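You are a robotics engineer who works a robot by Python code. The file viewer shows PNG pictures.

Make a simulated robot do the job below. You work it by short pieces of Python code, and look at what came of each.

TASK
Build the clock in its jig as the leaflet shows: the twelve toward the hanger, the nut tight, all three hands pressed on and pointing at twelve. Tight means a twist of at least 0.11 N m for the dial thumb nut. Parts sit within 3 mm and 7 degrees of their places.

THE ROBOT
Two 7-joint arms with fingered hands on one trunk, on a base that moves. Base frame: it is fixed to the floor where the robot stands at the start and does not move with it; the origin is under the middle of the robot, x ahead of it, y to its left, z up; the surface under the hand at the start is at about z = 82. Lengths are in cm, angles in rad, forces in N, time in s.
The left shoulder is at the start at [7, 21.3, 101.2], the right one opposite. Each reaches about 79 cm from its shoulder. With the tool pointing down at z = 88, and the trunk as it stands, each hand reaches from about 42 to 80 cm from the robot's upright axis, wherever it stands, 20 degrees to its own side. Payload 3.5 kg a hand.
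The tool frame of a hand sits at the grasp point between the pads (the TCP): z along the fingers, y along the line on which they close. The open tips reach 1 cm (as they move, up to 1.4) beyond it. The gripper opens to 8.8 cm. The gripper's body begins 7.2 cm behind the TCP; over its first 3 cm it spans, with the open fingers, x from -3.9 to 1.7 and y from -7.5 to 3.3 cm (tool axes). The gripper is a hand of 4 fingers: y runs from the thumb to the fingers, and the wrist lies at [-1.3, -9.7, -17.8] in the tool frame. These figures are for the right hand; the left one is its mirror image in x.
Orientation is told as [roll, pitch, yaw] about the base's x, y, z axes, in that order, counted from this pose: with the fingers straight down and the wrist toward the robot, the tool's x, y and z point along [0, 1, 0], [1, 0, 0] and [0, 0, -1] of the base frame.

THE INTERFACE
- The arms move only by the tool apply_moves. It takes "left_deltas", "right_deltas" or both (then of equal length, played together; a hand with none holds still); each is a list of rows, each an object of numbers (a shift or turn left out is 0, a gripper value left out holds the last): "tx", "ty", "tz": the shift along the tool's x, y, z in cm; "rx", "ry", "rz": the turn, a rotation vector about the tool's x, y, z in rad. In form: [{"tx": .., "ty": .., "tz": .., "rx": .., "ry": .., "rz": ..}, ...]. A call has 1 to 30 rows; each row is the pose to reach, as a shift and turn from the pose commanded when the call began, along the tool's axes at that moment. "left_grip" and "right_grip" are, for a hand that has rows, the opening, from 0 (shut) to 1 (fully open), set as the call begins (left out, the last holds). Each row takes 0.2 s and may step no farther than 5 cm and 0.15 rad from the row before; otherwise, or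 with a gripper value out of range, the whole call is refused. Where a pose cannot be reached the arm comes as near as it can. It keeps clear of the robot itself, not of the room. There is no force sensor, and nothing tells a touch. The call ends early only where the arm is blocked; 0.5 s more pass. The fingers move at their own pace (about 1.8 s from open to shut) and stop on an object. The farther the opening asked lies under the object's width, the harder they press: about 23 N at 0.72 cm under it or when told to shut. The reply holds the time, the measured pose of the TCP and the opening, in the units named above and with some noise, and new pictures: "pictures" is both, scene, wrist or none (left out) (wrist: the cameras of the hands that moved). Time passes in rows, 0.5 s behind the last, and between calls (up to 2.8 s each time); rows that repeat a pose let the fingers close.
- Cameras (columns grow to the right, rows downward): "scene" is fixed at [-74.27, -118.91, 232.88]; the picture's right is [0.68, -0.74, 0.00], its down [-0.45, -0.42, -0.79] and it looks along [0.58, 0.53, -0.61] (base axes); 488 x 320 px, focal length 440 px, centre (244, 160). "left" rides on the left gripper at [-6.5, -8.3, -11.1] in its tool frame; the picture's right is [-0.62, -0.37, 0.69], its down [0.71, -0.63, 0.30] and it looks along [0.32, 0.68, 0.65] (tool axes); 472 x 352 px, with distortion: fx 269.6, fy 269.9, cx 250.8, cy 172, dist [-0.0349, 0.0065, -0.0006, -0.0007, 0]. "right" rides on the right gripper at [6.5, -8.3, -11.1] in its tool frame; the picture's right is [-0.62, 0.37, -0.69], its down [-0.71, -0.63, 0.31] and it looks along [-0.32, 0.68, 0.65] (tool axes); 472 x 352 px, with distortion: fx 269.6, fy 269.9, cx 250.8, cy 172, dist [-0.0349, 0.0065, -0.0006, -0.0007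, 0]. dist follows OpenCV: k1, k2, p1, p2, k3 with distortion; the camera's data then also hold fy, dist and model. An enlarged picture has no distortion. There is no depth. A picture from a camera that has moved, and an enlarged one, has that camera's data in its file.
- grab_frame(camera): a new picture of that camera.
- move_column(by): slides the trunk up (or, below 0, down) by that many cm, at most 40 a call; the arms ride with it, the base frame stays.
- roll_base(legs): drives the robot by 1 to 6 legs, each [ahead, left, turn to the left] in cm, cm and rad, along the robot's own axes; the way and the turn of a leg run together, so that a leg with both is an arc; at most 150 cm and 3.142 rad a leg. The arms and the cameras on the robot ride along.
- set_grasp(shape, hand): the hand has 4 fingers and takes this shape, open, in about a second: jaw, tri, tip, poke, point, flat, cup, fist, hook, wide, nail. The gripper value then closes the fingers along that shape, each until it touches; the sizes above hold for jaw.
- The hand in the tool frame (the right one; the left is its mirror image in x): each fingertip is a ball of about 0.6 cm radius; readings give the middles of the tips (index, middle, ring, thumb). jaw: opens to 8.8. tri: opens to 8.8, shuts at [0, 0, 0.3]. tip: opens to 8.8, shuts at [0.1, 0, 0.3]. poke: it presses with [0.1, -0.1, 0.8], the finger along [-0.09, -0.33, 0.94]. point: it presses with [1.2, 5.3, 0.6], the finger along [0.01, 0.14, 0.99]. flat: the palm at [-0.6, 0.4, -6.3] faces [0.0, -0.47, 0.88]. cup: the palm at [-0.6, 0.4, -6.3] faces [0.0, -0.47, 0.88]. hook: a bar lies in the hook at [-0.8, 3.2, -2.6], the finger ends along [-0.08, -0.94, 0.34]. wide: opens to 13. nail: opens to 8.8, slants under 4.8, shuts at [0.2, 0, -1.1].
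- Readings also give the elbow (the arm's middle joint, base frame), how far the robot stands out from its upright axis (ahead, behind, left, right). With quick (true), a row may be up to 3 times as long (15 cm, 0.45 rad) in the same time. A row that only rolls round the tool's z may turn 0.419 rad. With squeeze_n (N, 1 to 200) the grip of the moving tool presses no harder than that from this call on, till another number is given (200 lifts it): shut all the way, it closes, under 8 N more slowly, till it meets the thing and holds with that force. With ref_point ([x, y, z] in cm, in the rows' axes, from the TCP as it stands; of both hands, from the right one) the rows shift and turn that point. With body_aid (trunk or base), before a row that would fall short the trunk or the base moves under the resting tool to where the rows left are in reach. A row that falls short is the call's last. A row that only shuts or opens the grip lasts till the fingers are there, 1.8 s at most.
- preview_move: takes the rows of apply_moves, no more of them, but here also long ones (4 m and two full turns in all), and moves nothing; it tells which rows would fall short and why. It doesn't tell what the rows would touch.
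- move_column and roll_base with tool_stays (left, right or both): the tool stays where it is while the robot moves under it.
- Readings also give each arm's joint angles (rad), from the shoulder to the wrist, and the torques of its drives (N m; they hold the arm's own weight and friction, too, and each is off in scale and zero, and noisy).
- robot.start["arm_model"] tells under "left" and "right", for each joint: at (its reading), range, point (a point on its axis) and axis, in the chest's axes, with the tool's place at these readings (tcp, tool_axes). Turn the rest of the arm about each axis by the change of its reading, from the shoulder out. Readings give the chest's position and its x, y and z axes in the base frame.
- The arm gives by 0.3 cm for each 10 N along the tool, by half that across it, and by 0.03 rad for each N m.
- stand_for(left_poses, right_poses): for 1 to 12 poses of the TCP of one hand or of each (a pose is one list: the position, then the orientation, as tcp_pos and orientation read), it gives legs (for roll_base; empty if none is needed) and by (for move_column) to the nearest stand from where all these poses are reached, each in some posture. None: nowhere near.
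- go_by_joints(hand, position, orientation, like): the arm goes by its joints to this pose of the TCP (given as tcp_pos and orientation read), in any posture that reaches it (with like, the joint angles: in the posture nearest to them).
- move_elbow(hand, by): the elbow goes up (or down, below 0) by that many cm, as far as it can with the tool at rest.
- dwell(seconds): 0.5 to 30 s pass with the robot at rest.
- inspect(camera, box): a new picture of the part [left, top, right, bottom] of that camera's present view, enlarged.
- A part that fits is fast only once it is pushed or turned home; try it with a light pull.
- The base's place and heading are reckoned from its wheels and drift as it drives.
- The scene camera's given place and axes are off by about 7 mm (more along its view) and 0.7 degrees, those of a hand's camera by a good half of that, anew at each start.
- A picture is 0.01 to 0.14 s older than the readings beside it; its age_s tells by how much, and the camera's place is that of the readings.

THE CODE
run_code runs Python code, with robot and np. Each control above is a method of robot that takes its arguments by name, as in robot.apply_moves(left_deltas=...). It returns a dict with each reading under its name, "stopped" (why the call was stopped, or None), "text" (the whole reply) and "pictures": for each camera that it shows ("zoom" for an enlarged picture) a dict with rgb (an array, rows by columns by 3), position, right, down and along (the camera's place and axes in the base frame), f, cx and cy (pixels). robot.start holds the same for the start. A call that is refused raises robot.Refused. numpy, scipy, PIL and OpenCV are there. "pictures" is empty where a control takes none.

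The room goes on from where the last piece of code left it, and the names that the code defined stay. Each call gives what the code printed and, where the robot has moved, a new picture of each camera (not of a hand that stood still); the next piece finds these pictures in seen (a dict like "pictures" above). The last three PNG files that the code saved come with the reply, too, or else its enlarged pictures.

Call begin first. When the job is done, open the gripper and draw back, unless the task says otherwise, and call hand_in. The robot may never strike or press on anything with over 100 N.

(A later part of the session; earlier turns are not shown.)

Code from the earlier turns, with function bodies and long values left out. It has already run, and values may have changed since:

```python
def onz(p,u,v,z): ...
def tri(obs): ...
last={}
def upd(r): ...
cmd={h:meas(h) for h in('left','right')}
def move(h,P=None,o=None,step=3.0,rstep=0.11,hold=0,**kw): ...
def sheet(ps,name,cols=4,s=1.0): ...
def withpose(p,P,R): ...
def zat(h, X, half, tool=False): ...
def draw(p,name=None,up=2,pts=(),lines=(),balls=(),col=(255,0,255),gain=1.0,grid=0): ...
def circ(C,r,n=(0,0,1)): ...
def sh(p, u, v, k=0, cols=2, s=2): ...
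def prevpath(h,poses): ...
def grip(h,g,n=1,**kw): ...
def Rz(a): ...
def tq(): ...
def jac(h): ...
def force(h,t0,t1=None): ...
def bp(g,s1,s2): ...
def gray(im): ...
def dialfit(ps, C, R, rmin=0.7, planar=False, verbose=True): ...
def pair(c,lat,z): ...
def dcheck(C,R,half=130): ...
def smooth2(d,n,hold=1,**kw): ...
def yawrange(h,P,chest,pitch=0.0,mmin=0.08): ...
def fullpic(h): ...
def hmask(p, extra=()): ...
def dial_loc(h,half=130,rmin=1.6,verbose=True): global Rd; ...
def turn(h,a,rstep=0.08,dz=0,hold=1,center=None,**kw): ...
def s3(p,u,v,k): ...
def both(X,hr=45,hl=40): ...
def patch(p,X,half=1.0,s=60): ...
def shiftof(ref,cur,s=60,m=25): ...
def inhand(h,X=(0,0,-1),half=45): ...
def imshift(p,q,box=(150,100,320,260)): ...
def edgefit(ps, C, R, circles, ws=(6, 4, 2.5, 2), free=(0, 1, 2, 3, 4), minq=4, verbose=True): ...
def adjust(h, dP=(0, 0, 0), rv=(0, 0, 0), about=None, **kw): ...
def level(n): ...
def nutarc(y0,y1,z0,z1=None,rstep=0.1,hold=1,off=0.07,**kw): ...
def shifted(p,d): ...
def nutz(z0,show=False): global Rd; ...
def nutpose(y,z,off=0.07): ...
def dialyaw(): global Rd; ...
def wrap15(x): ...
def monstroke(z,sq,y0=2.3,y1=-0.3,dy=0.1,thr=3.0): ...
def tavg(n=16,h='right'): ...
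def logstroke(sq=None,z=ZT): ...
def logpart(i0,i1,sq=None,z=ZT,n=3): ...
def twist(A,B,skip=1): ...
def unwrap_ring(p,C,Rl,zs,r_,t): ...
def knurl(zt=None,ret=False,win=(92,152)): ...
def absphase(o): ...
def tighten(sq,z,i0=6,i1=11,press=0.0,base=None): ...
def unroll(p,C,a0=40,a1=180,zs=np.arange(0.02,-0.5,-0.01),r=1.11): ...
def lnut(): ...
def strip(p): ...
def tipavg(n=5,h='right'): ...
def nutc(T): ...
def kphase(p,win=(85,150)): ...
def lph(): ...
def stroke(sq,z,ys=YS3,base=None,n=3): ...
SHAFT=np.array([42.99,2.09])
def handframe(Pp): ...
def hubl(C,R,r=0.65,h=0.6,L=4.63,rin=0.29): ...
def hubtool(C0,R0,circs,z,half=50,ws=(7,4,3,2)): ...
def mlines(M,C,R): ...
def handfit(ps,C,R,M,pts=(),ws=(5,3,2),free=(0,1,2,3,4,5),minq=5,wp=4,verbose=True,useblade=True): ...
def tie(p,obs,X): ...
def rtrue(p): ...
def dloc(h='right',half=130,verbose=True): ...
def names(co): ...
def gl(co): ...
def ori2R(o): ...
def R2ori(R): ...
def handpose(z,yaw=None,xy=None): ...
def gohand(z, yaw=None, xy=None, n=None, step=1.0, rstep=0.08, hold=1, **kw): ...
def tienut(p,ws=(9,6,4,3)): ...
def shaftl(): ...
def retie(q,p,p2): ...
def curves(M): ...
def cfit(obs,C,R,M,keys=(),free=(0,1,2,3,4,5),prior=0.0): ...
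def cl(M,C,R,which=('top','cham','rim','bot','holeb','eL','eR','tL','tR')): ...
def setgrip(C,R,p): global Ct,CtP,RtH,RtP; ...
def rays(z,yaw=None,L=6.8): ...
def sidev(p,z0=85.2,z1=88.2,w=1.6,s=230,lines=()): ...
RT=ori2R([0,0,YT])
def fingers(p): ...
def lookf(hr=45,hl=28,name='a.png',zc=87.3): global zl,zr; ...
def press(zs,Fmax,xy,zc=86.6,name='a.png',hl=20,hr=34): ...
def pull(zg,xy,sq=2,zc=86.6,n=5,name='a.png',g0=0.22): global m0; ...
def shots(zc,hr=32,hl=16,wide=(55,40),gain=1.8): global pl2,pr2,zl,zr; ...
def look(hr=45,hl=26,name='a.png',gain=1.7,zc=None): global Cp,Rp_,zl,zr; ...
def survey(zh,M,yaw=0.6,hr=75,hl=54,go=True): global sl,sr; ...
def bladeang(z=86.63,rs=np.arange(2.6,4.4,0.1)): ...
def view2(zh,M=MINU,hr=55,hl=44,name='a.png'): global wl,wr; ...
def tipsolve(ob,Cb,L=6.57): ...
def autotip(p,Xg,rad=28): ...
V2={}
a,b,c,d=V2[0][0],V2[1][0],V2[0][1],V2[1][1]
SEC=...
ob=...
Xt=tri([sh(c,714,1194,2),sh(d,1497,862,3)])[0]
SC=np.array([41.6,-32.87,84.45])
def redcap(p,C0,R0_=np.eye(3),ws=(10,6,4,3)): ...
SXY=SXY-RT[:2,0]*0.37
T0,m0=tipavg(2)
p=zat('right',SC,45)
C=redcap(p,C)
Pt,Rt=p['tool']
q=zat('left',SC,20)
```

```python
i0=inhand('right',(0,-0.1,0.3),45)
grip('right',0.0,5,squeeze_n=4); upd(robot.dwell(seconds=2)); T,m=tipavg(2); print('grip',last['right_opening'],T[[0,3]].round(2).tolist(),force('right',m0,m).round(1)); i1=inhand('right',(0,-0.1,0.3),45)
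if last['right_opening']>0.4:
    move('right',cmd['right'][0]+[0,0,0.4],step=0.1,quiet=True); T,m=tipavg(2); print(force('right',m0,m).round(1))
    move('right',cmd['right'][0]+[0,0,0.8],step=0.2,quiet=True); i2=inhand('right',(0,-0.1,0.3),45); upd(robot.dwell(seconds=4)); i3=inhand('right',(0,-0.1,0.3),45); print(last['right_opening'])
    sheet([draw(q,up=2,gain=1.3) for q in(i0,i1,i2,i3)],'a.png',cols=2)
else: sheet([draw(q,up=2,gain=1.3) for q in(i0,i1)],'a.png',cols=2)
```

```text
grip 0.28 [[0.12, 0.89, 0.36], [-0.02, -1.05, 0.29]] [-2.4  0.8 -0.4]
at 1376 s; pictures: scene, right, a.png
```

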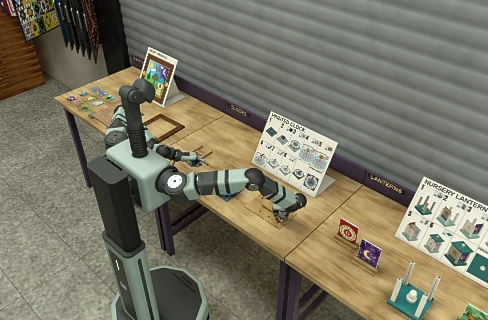

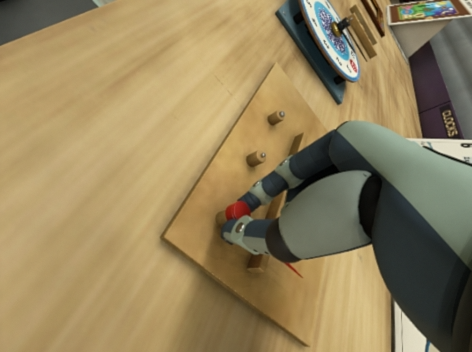

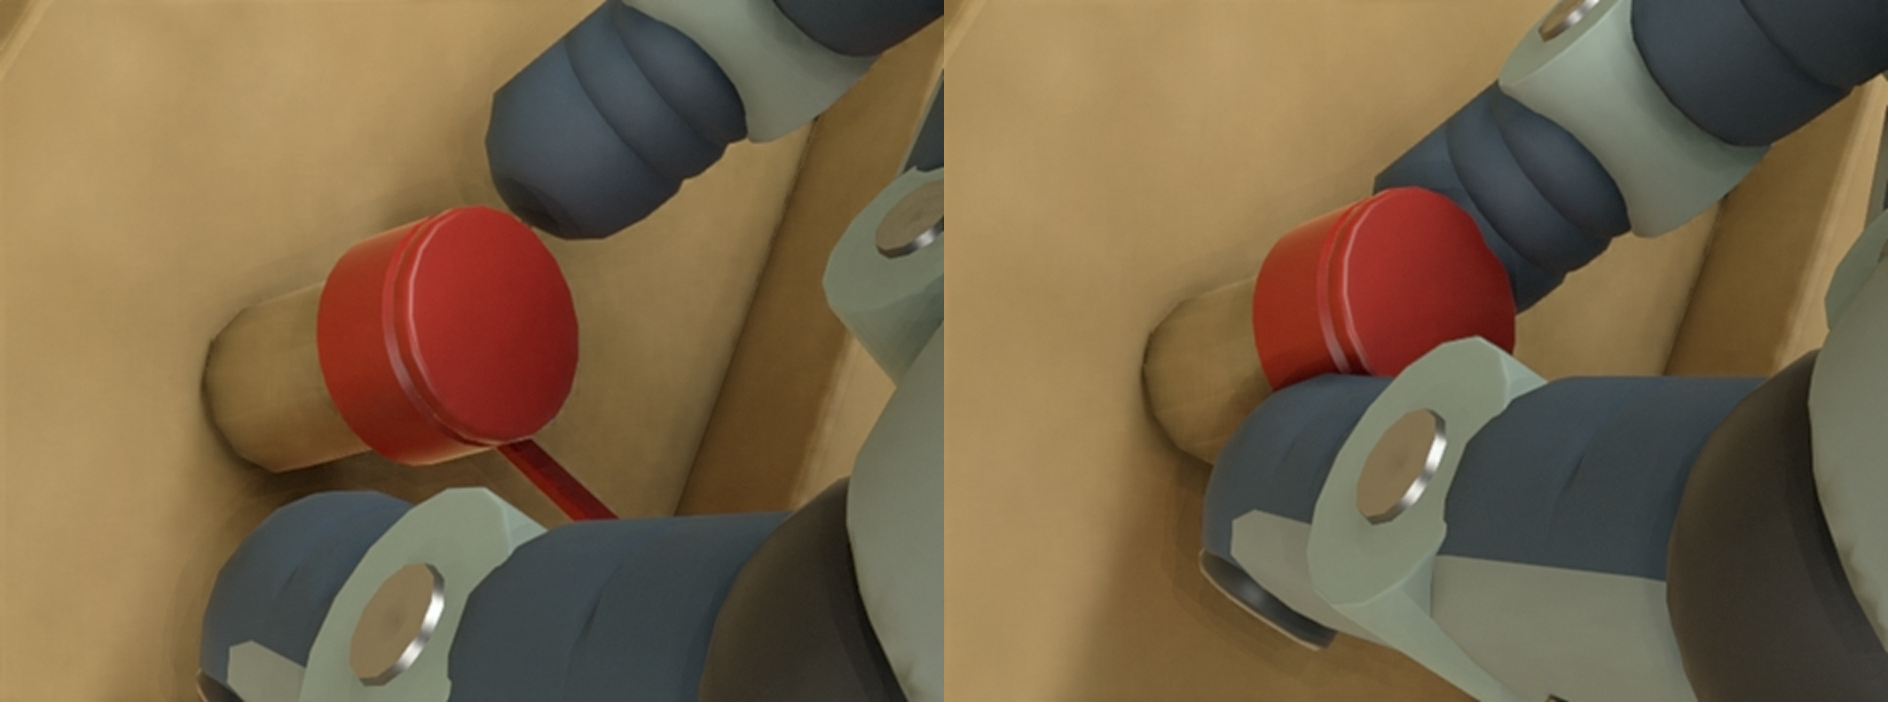

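```python
grip('right',0.24,4); SXY=SXY+RT[:2,0]*0.19+[0,0.0]
move('right',np.r_[SXY,85.1],quiet=True); move('right',np.r_[SXY,84.72],step=0.2,hold=1); T0,m0=tipavg(2); i0=inhand('right',(0,-0.1,0.3),45)
grip('right',0.0,5,squeeze_n=3); upd(robot.dwell(seconds=2)); T,m=tipavg(2); print('grip',last['right_opening'],T[[0,3]].round(2).tolist(),force('right',m0,m).round(1)); i1=inhand('right',(0,-0.1,0.3),45)
sheet([draw(q,up=2,gain=1.3) for q in(i0,i1)],'a.png',cols=2)
```

```text
right at [41.77, -32.87, 84.51] [0.004, 0.0, 1.513] open 2.2 err [-0.062  0.063 -0.21 ] [ 0.     0.004 -0.007]
grip 0.89 [[0.11, 1.0, 0.29], [0.0, -1.09, 0.26]] [-0.1  0.6 -0.2]
at 1385 s; pictures: scene, right, a.png
```

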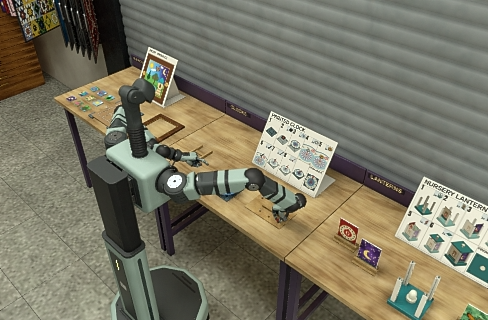

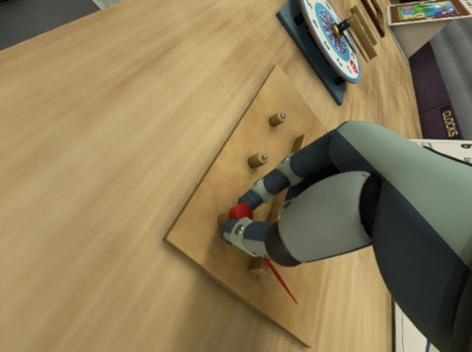

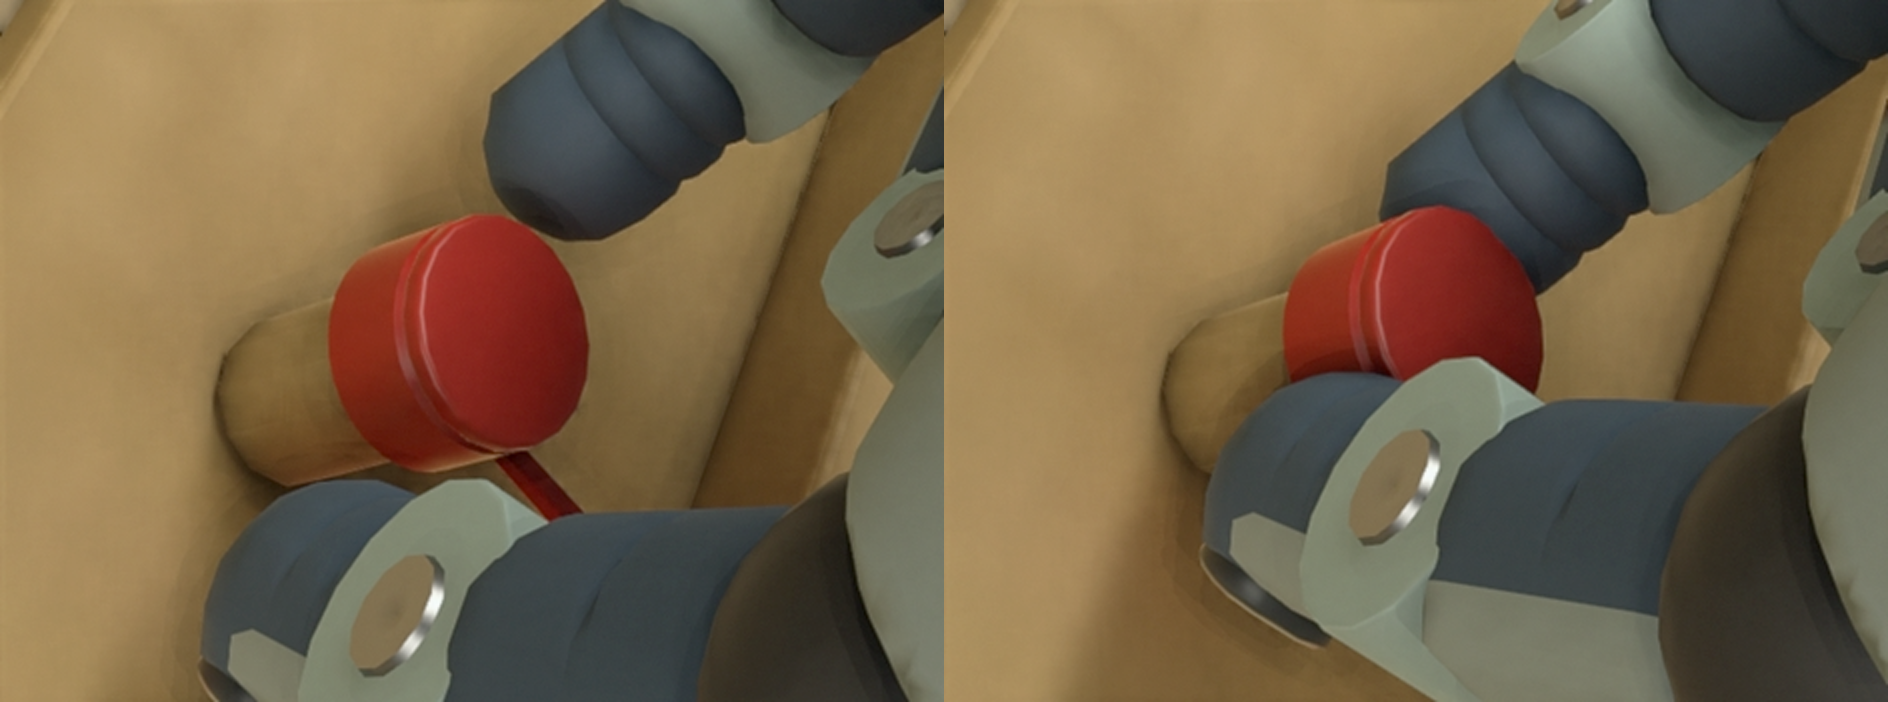

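```python
move('right',cmd['right'][0]+[0,0,0.4],step=0.1,quiet=True); T,m=tipavg(2); print(force('right',m0,m).round(1)); i1=inhand('right',(0,-0.1,0.3),45)
move('right',cmd['right'][0]+[0,0,0.7],step=0.15,quiet=True); i2=inhand('right',(0,-0.1,0.3),45); upd(robot.dwell(seconds=4)); i3=inhand('right',(0,-0.1,0.3),45); print(last['right_opening'])
w=inhand('right',(-3,-1,0.5),75)
sheet([draw(q,up=2,gain=1.3) for q in(i1,i2,i3,w)],'a.png',cols=2)
```

```text
[ 0.1  0.1 -0.1]
0.88
at 1392 s; pictures: scene, right, a.png
```

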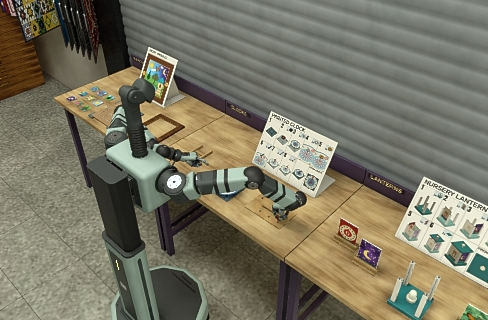

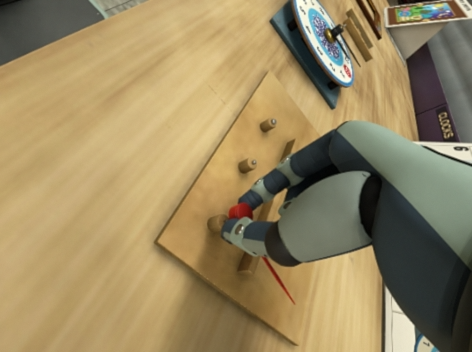

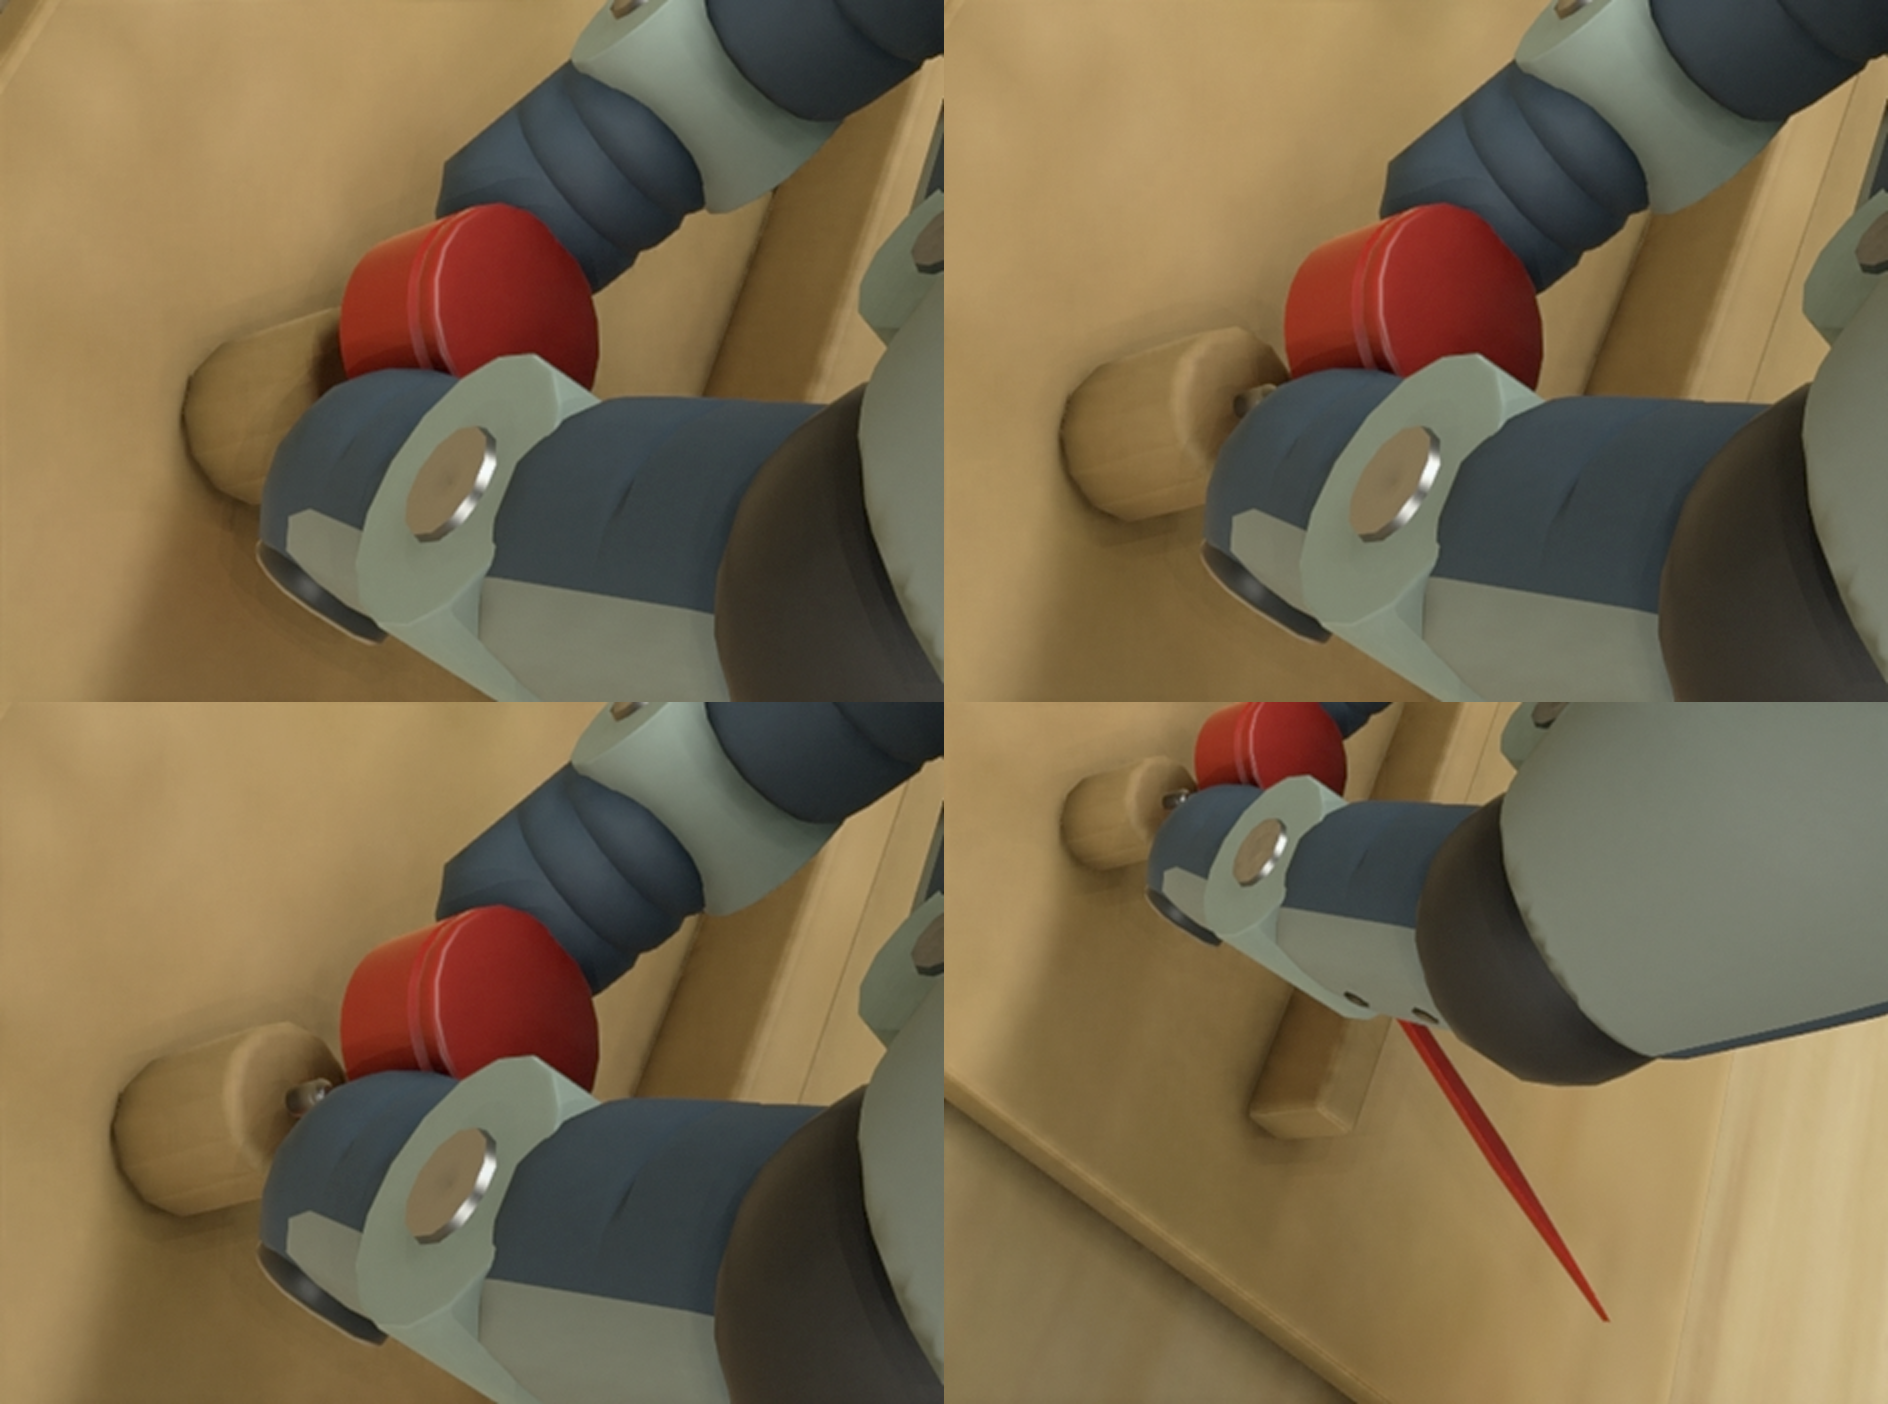

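```python
Xt=onz(*sh(w,1607,1321,3),0.62); Ct=np.array([0.05,-0.03,-0.08]); v=Xt-Ct; print(Xt,np.hypot(*v[:2])); ex=np.r_[v[:2]/np.hypot(*v[:2]),0]; ez=np.array([0,0,-1.]); RtH=np.stack([ex,np.cross(ez,ex),ez],1); MOD=SEC; DY=np.radians(-1.3); print(R2ori(handpose(89.5)[1]))
move('right',cmd['right'][0]*[1,1,0]+[0,0,89.5],step=0.8,quiet=True)
move('right',[42.5,-12,90.5],step=1.5,quiet=True)
gohand(90.5,step=1.5,quiet=True,hold=0); gohand(89.3,hold=2); upd(robot.dwell(seconds=0.5))
P_,eu,q=dloc(); pl=zat('left',np.r_[SHAFT+[2.8,0],87.6],50); pl2=tienut(pl)
def rz(X,half): p=zat('right',X,half); return shifted(p,P_-p['tool'][0])
zr=rz(np.r_[SHAFT,88.4],36); zl=retie(zat('left',np.r_[SHAFT,88.4],18),pl,pl2); pr2=rz(np.r_[SHAFT+[3.5,0],88.6],80)
sheet([draw(p,up=2,gain=1.4,lines=shaftl()) for p in(zr,zl,pr2,pl2)],'a.png',cols=2)
```

```text
[-6.709 -1.608  0.62 ] 6.940393321846738
[0.    0.    1.778]
right at [42.97, 2.34, 89.25] [-0.003, -0.005, 1.775] open 0.92 err [-0.063  0.21   0.03 ] [ 0.006 -0.002 -0.003]
true [42.946  2.305 89.189] true-read [ 0.032 -0.08  -0.006] true-cmd [-0.086  0.176 -0.031] dial rpy [-0.28  0.08 -2.76] corr 0.95
at 1402 s; pictures: scene, right, a.png
```

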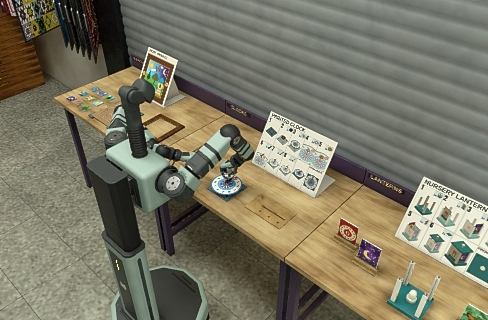

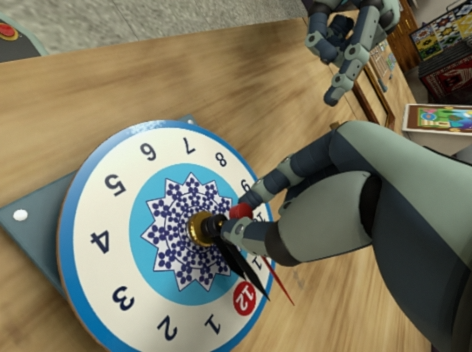

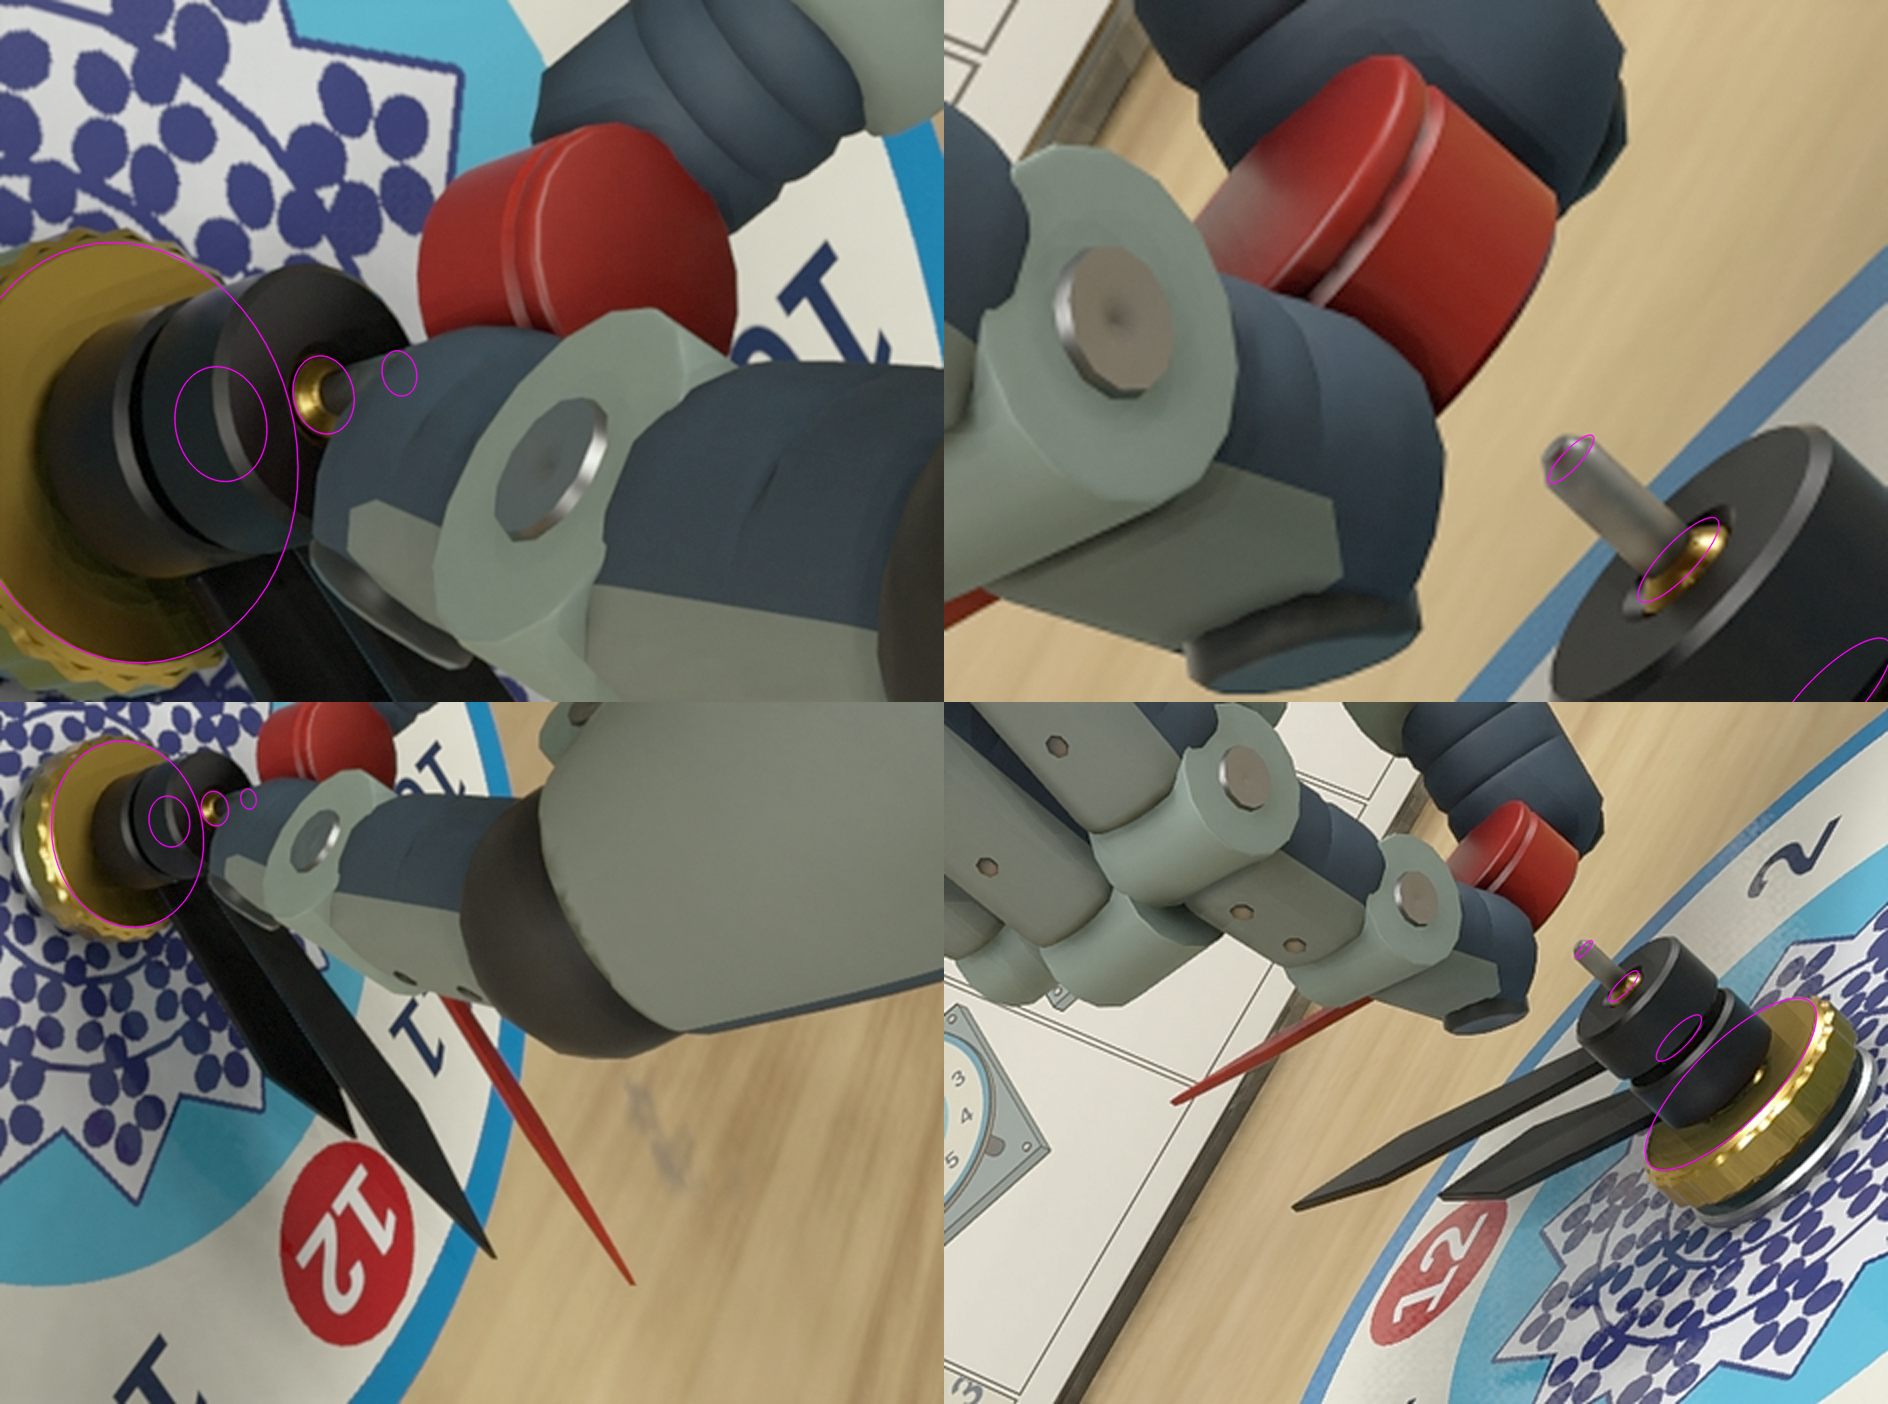

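```python
_curves0=curves
def curves(M):
    cv=_curves0(M); t=np.linspace(0,2*np.pi,361); cv['rim2']=np.stack([M['r']*np.cos(t),M['r']*np.sin(t),-M.get('z2',0.17)+0*t],1); return cv
SEC.update(z2=0.17,L=6.97)
zl2=tie(zl,sh(zl,1565,453,1),np.r_[SHAFT,87.8]); print(zl2['position']-zl['position']); pl3=shifted(pl2,zl2['position']-zl['position'])
ob=[(zr,0,'top',[(540,205),(541,280),(560,325),(575,150),(620,124),(737,290),(715,205),(730,350)]),(zr,0,'bot',[(418,270),(428,205),(427,335)]),(zr,0,'rim2',[(502,240),(512,315),(520,170)]),
    (zl2,1,'top',[(1395,58),(1400,110),(1340,205),(1275,280),(1330,85),(1260,150),(1200,220)]),(zl2,1,'rim2',[(1443,95),(1420,185),(1370,260),(1330,305)]),(zl2,1,'bot',[(1556,215),(1520,315),(1445,405)]),
    (pr2,2,'tip',[(634,1285)]),(pl3,3,'tip',[(1172,1100)])]
C,R,M2=cfit(ob,np.r_[SHAFT,89.3],Rz(DY),SEC,keys=('r','h','z2','zb'))
print(tri([sh(pr2,634,1285,2),sh(pl3,1172,1100,3)]))
sheet([draw(p,up=2,gain=1.4,lines=cl(M2,C,R,('top','rim2','bot','eL','eR','tL','tR'))+shaftl()) for p in(zr,zl2)],'a.png',cols=2)
```

```text
[ 0.003 -0.001  0.009]
hub [42.901  2.324 89.279] normal [0.008 0.037 0.999] tilt 2.2 dir -3.4 rms 2.16 {'r': np.float64(0.648), 'h': np.float64(0.771), 'z2': np.float64(0.2), 'zb': np.float64(-0.657)} sd [0.011 0.006 0.005 0.    0.01  0.006 0.007 0.008 0.008 0.078]
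(array([49.759,  1.937, 88.628]), [0.013, 0.013])
at 1402 s; pictures: a.png
```

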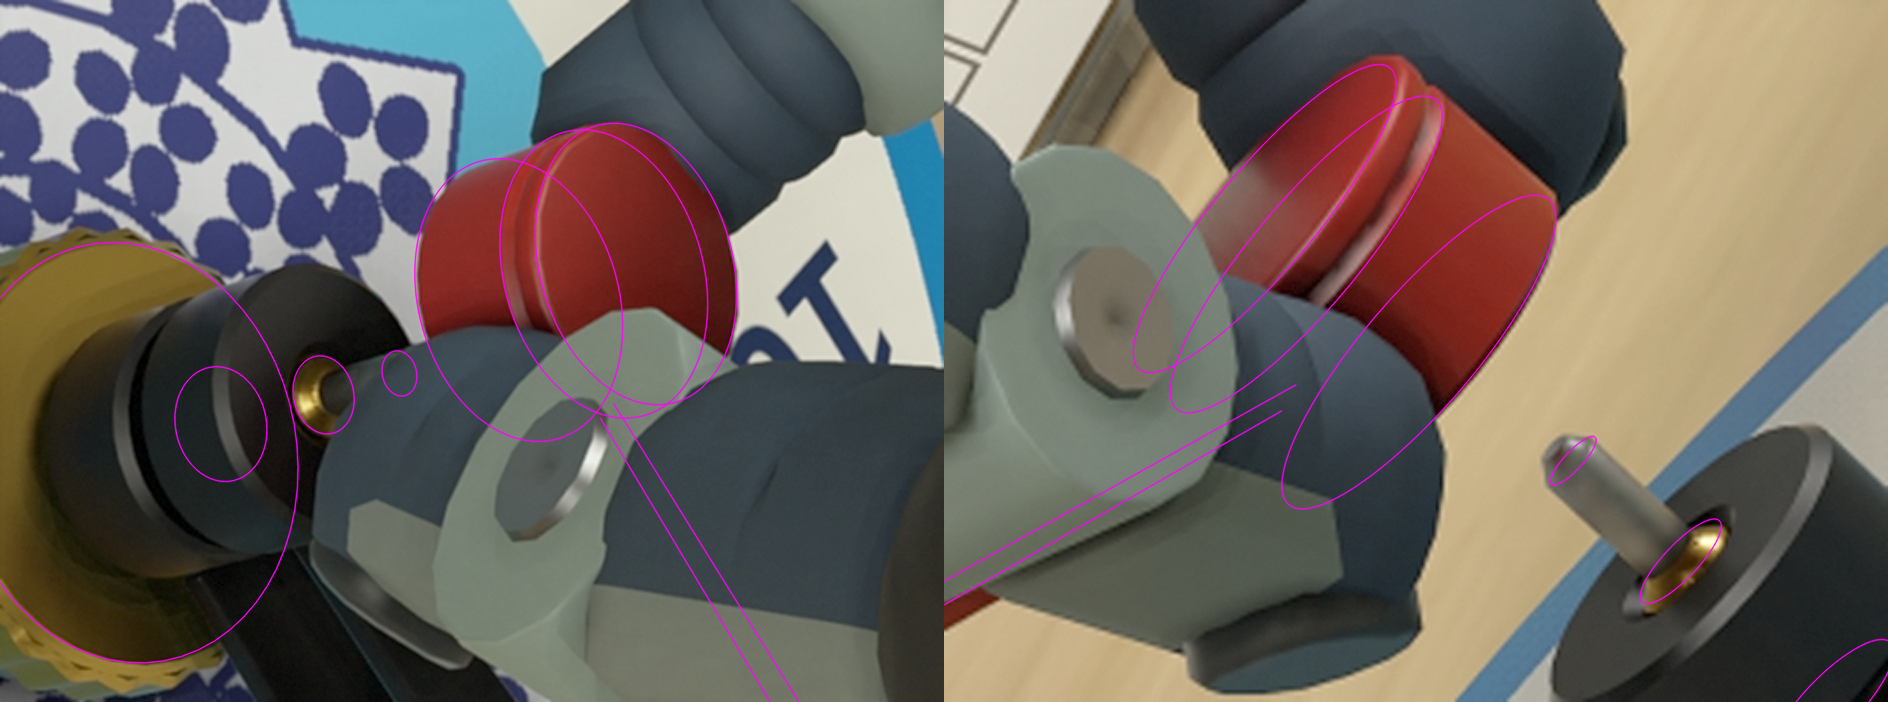

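```python
SEC.update(h=0.775,z2=0.2,zb=-0.67,blade=np.array([(0.64,0.06),(5.0,0.11),(6.9,0),(5.0,-0.11),(0.64,-0.06)])); setgrip(C,R,zr)
def look(hr=40,hl=24,name='a.png',gain=1.4,zc=None):
    global zr,zl,Cp,Rp_
    Pc,Rc=cmd['right']; Cc=Pc+Rc@Ct; X=np.r_[SHAFT,(Cc[2]+86.3)/2 if zc is None else zc]
    P_,eu,q=dloc(verbose=False); zr=zat('right',X,hr); zr=shifted(zr,P_-zr['tool'][0]); pl=zat('left',np.r_[SHAFT,86.5],30); zl=retie(zat('left',X,hl),pl,tienut(pl)); Pt,Rt=zr['tool']; Cp=Pt+Rt@CtP; Rp_=Rt@RtP; print('hub by right view',Cp,'bottom',Cp-0.8*Rp_[:,2],'cmd',Cc,[last['right_fingertips'][j] for j in(0,3)])
    sheet([draw(p,up=2,gain=gain,lines=cl(MOD,Cp,Rp_,('top','rim2','bot'))+shaftl()+[circ(np.r_[SHAFT,87.18],0.6,[0,0,1])]) for p in(zr,zl)],name,cols=2)
XYH=SHAFT.copy(); gohand(88.85,xy=XYH,step=0.25,hold=2,quiet=True); upd(robot.dwell(seconds=0.5)); look()
```

```text
in tool [ 0.04   0.028 -0.091] in cmd [ 0.089  0.217 -0.059]
hub by right view [43.061  2.121 88.769] bottom [43.06   2.117 87.969] cmd [42.99  2.09 88.85] [[0.11, 1.0, 0.29], [0.01, -0.98, 0.35]]
at 1403 s; pictures: scene, right, a.png
```

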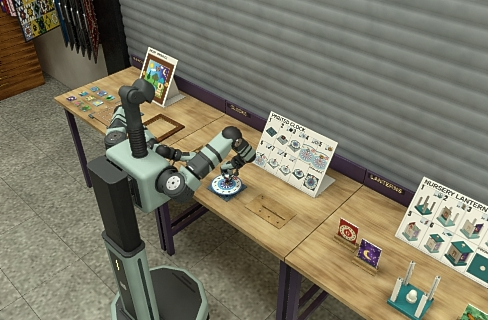

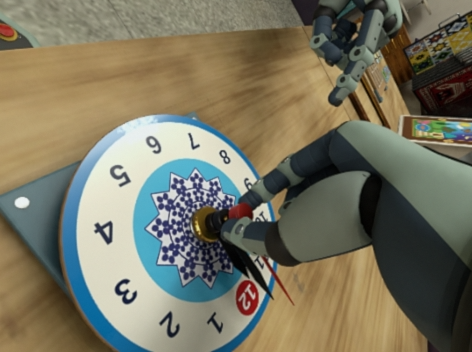

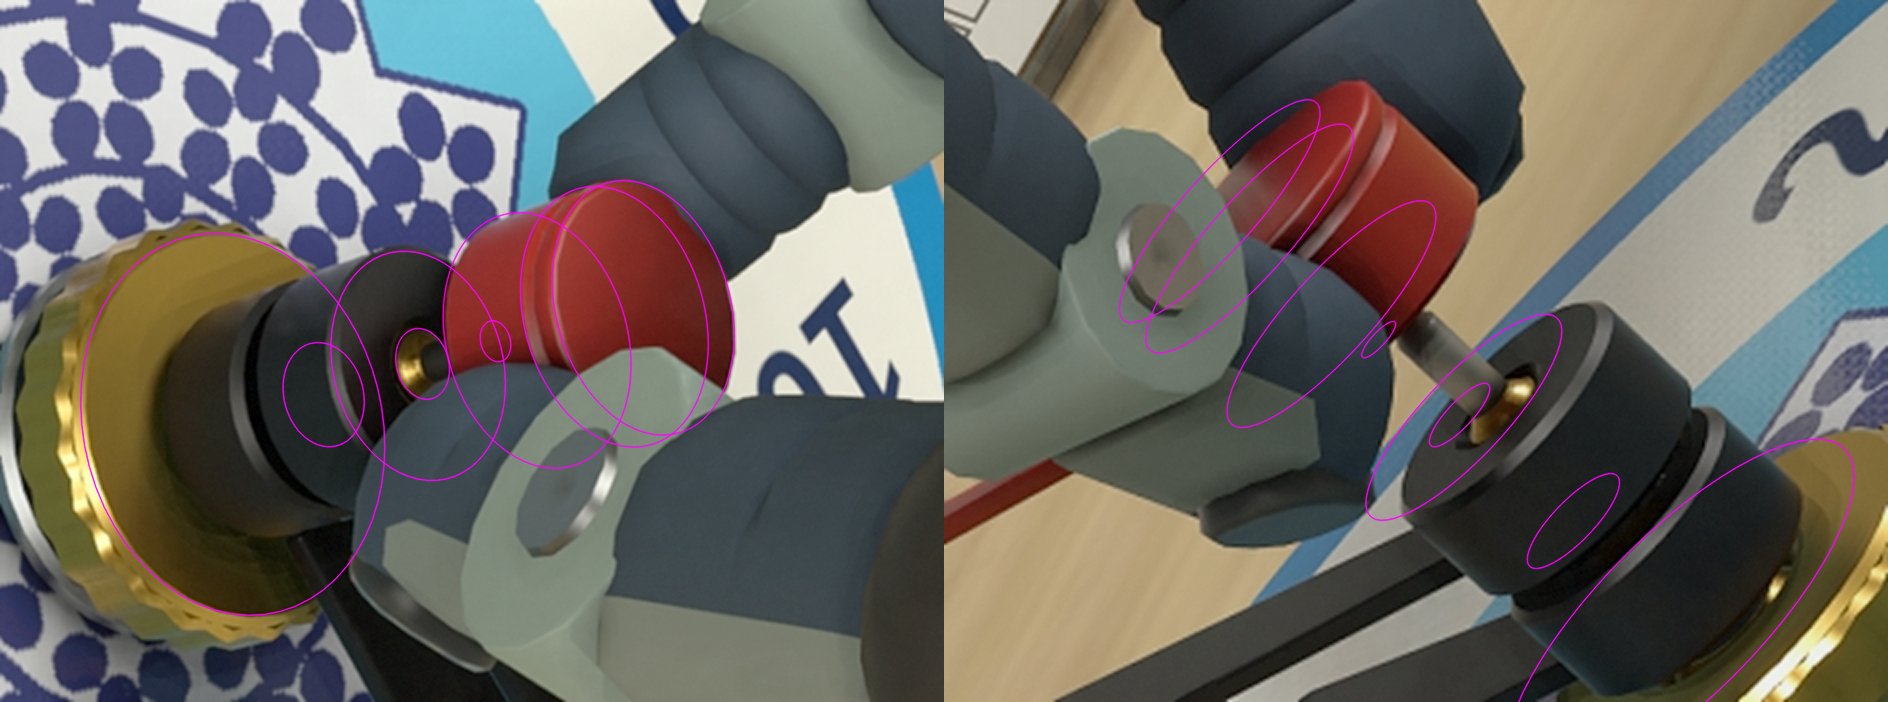

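```python
LTOOL=zl2['tool']
def lz(X,half): return withpose(zat('left',X,half),*LTOOL)
def look(hr=40,hl=24,name='a.png',gain=1.4,zc=None):
    global zr,zl,Cp,Rp_
    Pc,Rc=cmd['right']; Cc=Pc+Rc@Ct; X=np.r_[SHAFT,(Cc[2]+86.3)/2 if zc is None else zc]
    P_,eu,q=dloc(verbose=False); zr=zat('right',X,hr); zr=shifted(zr,P_-zr['tool'][0]); zl=lz(X,hl); Pt,Rt=zr['tool']; Cp=Pt+Rt@CtP; Rp_=Rt@RtP; print('hub by right view',Cp,'bottom',Cp-0.8*Rp_[:,2],'cmd',Cc,[last['right_fingertips'][j] for j in(0,3)])
    sheet([draw(p,up=2,gain=gain,lines=cl(MOD,Cp,Rp_,('top','rim2','bot'))+shaftl()+[circ(np.r_[SHAFT,87.18],0.6,[0,0,1])]) for p in(zr,zl)],name,cols=2)
XYH=XYH+[-0.07,-0.03]; gohand(88.8,xy=XYH,hold=2,quiet=True); T0,m0=tipavg(2); look()
```

```text
hub by right view [43.057  2.125 88.773] bottom [43.057  2.122 87.973] cmd [42.92  2.06 88.8 ] [[0.11, 1.0, 0.29], [0.01, -0.98, 0.35]]
at 1405 s; pictures: scene, a.png
```

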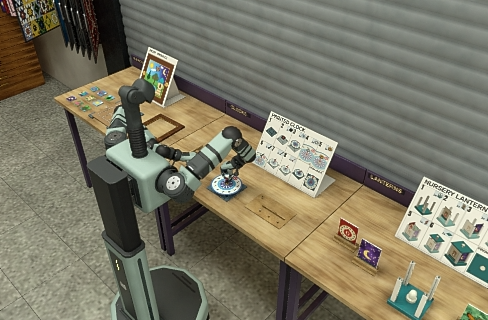

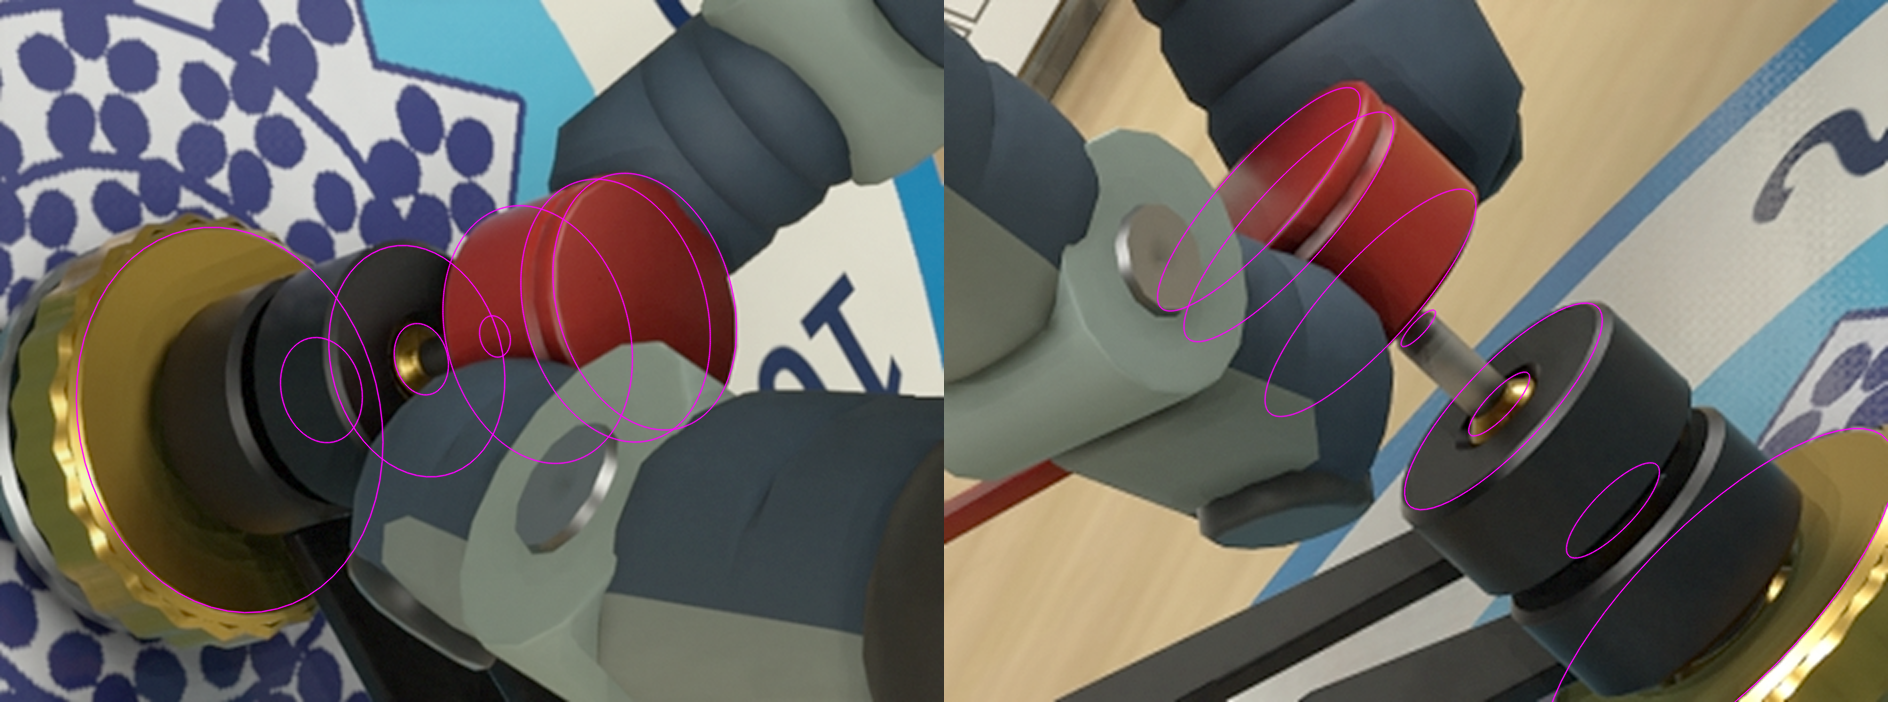

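```python
print(SHAFT, XYH, DY)
look()
```

```text
[42.99  2.09] [42.92  2.06] -0.022689280275926284
hub by right view [43.057  2.125 88.773] bottom [43.057  2.122 87.973] cmd [42.92  2.06 88.8 ] [[0.11, 1.0, 0.29], [0.01, -0.98, 0.35]]
at 1405 s; pictures: a.png
```

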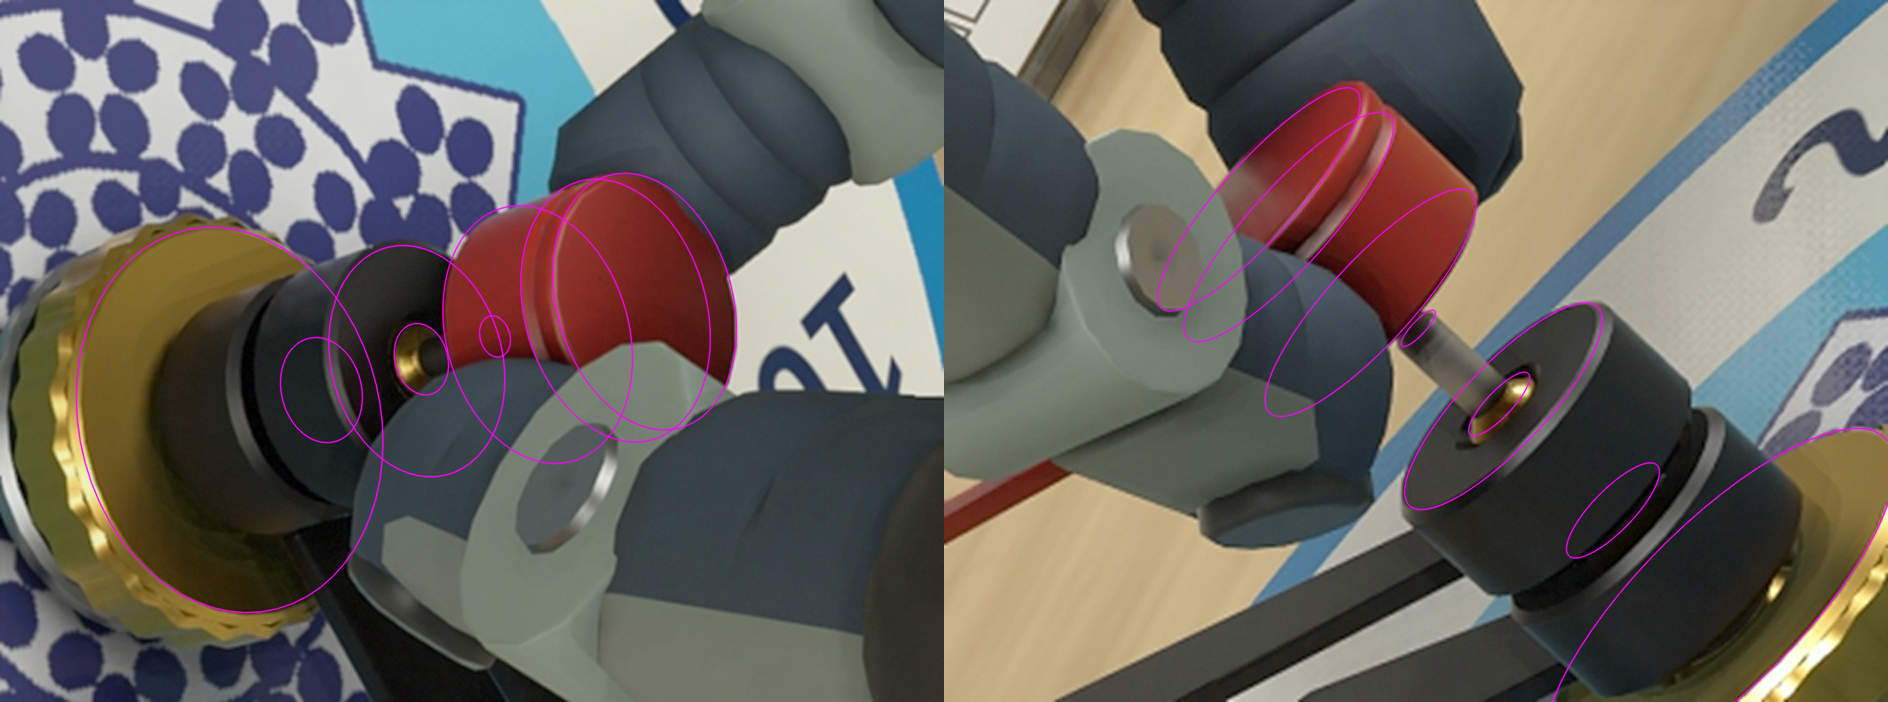

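```python
print(Ct,CtP,cmd['right'][0])
gohand(89.15,xy=XYH,step=0.2,hold=0,quiet=True)
gohand(88.8,xy=XYH,step=0.12,hold=1,quiet=True)
T,m=tipavg(2); print(force('right',m0,m).round(1))
look()
```

```text
[ 0.089  0.217 -0.059] [ 0.04   0.028 -0.091] [43.059  1.873 88.734]
[-0.  -0.2  0.2]
hub by right view [43.047  2.124 88.705] bottom [43.046  2.12  87.905] cmd [42.92  2.06 88.8 ] [[0.11, 1.0, 0.29], [0.01, -0.98, 0.35]]
at 1407 s; pictures: scene, a.png
```

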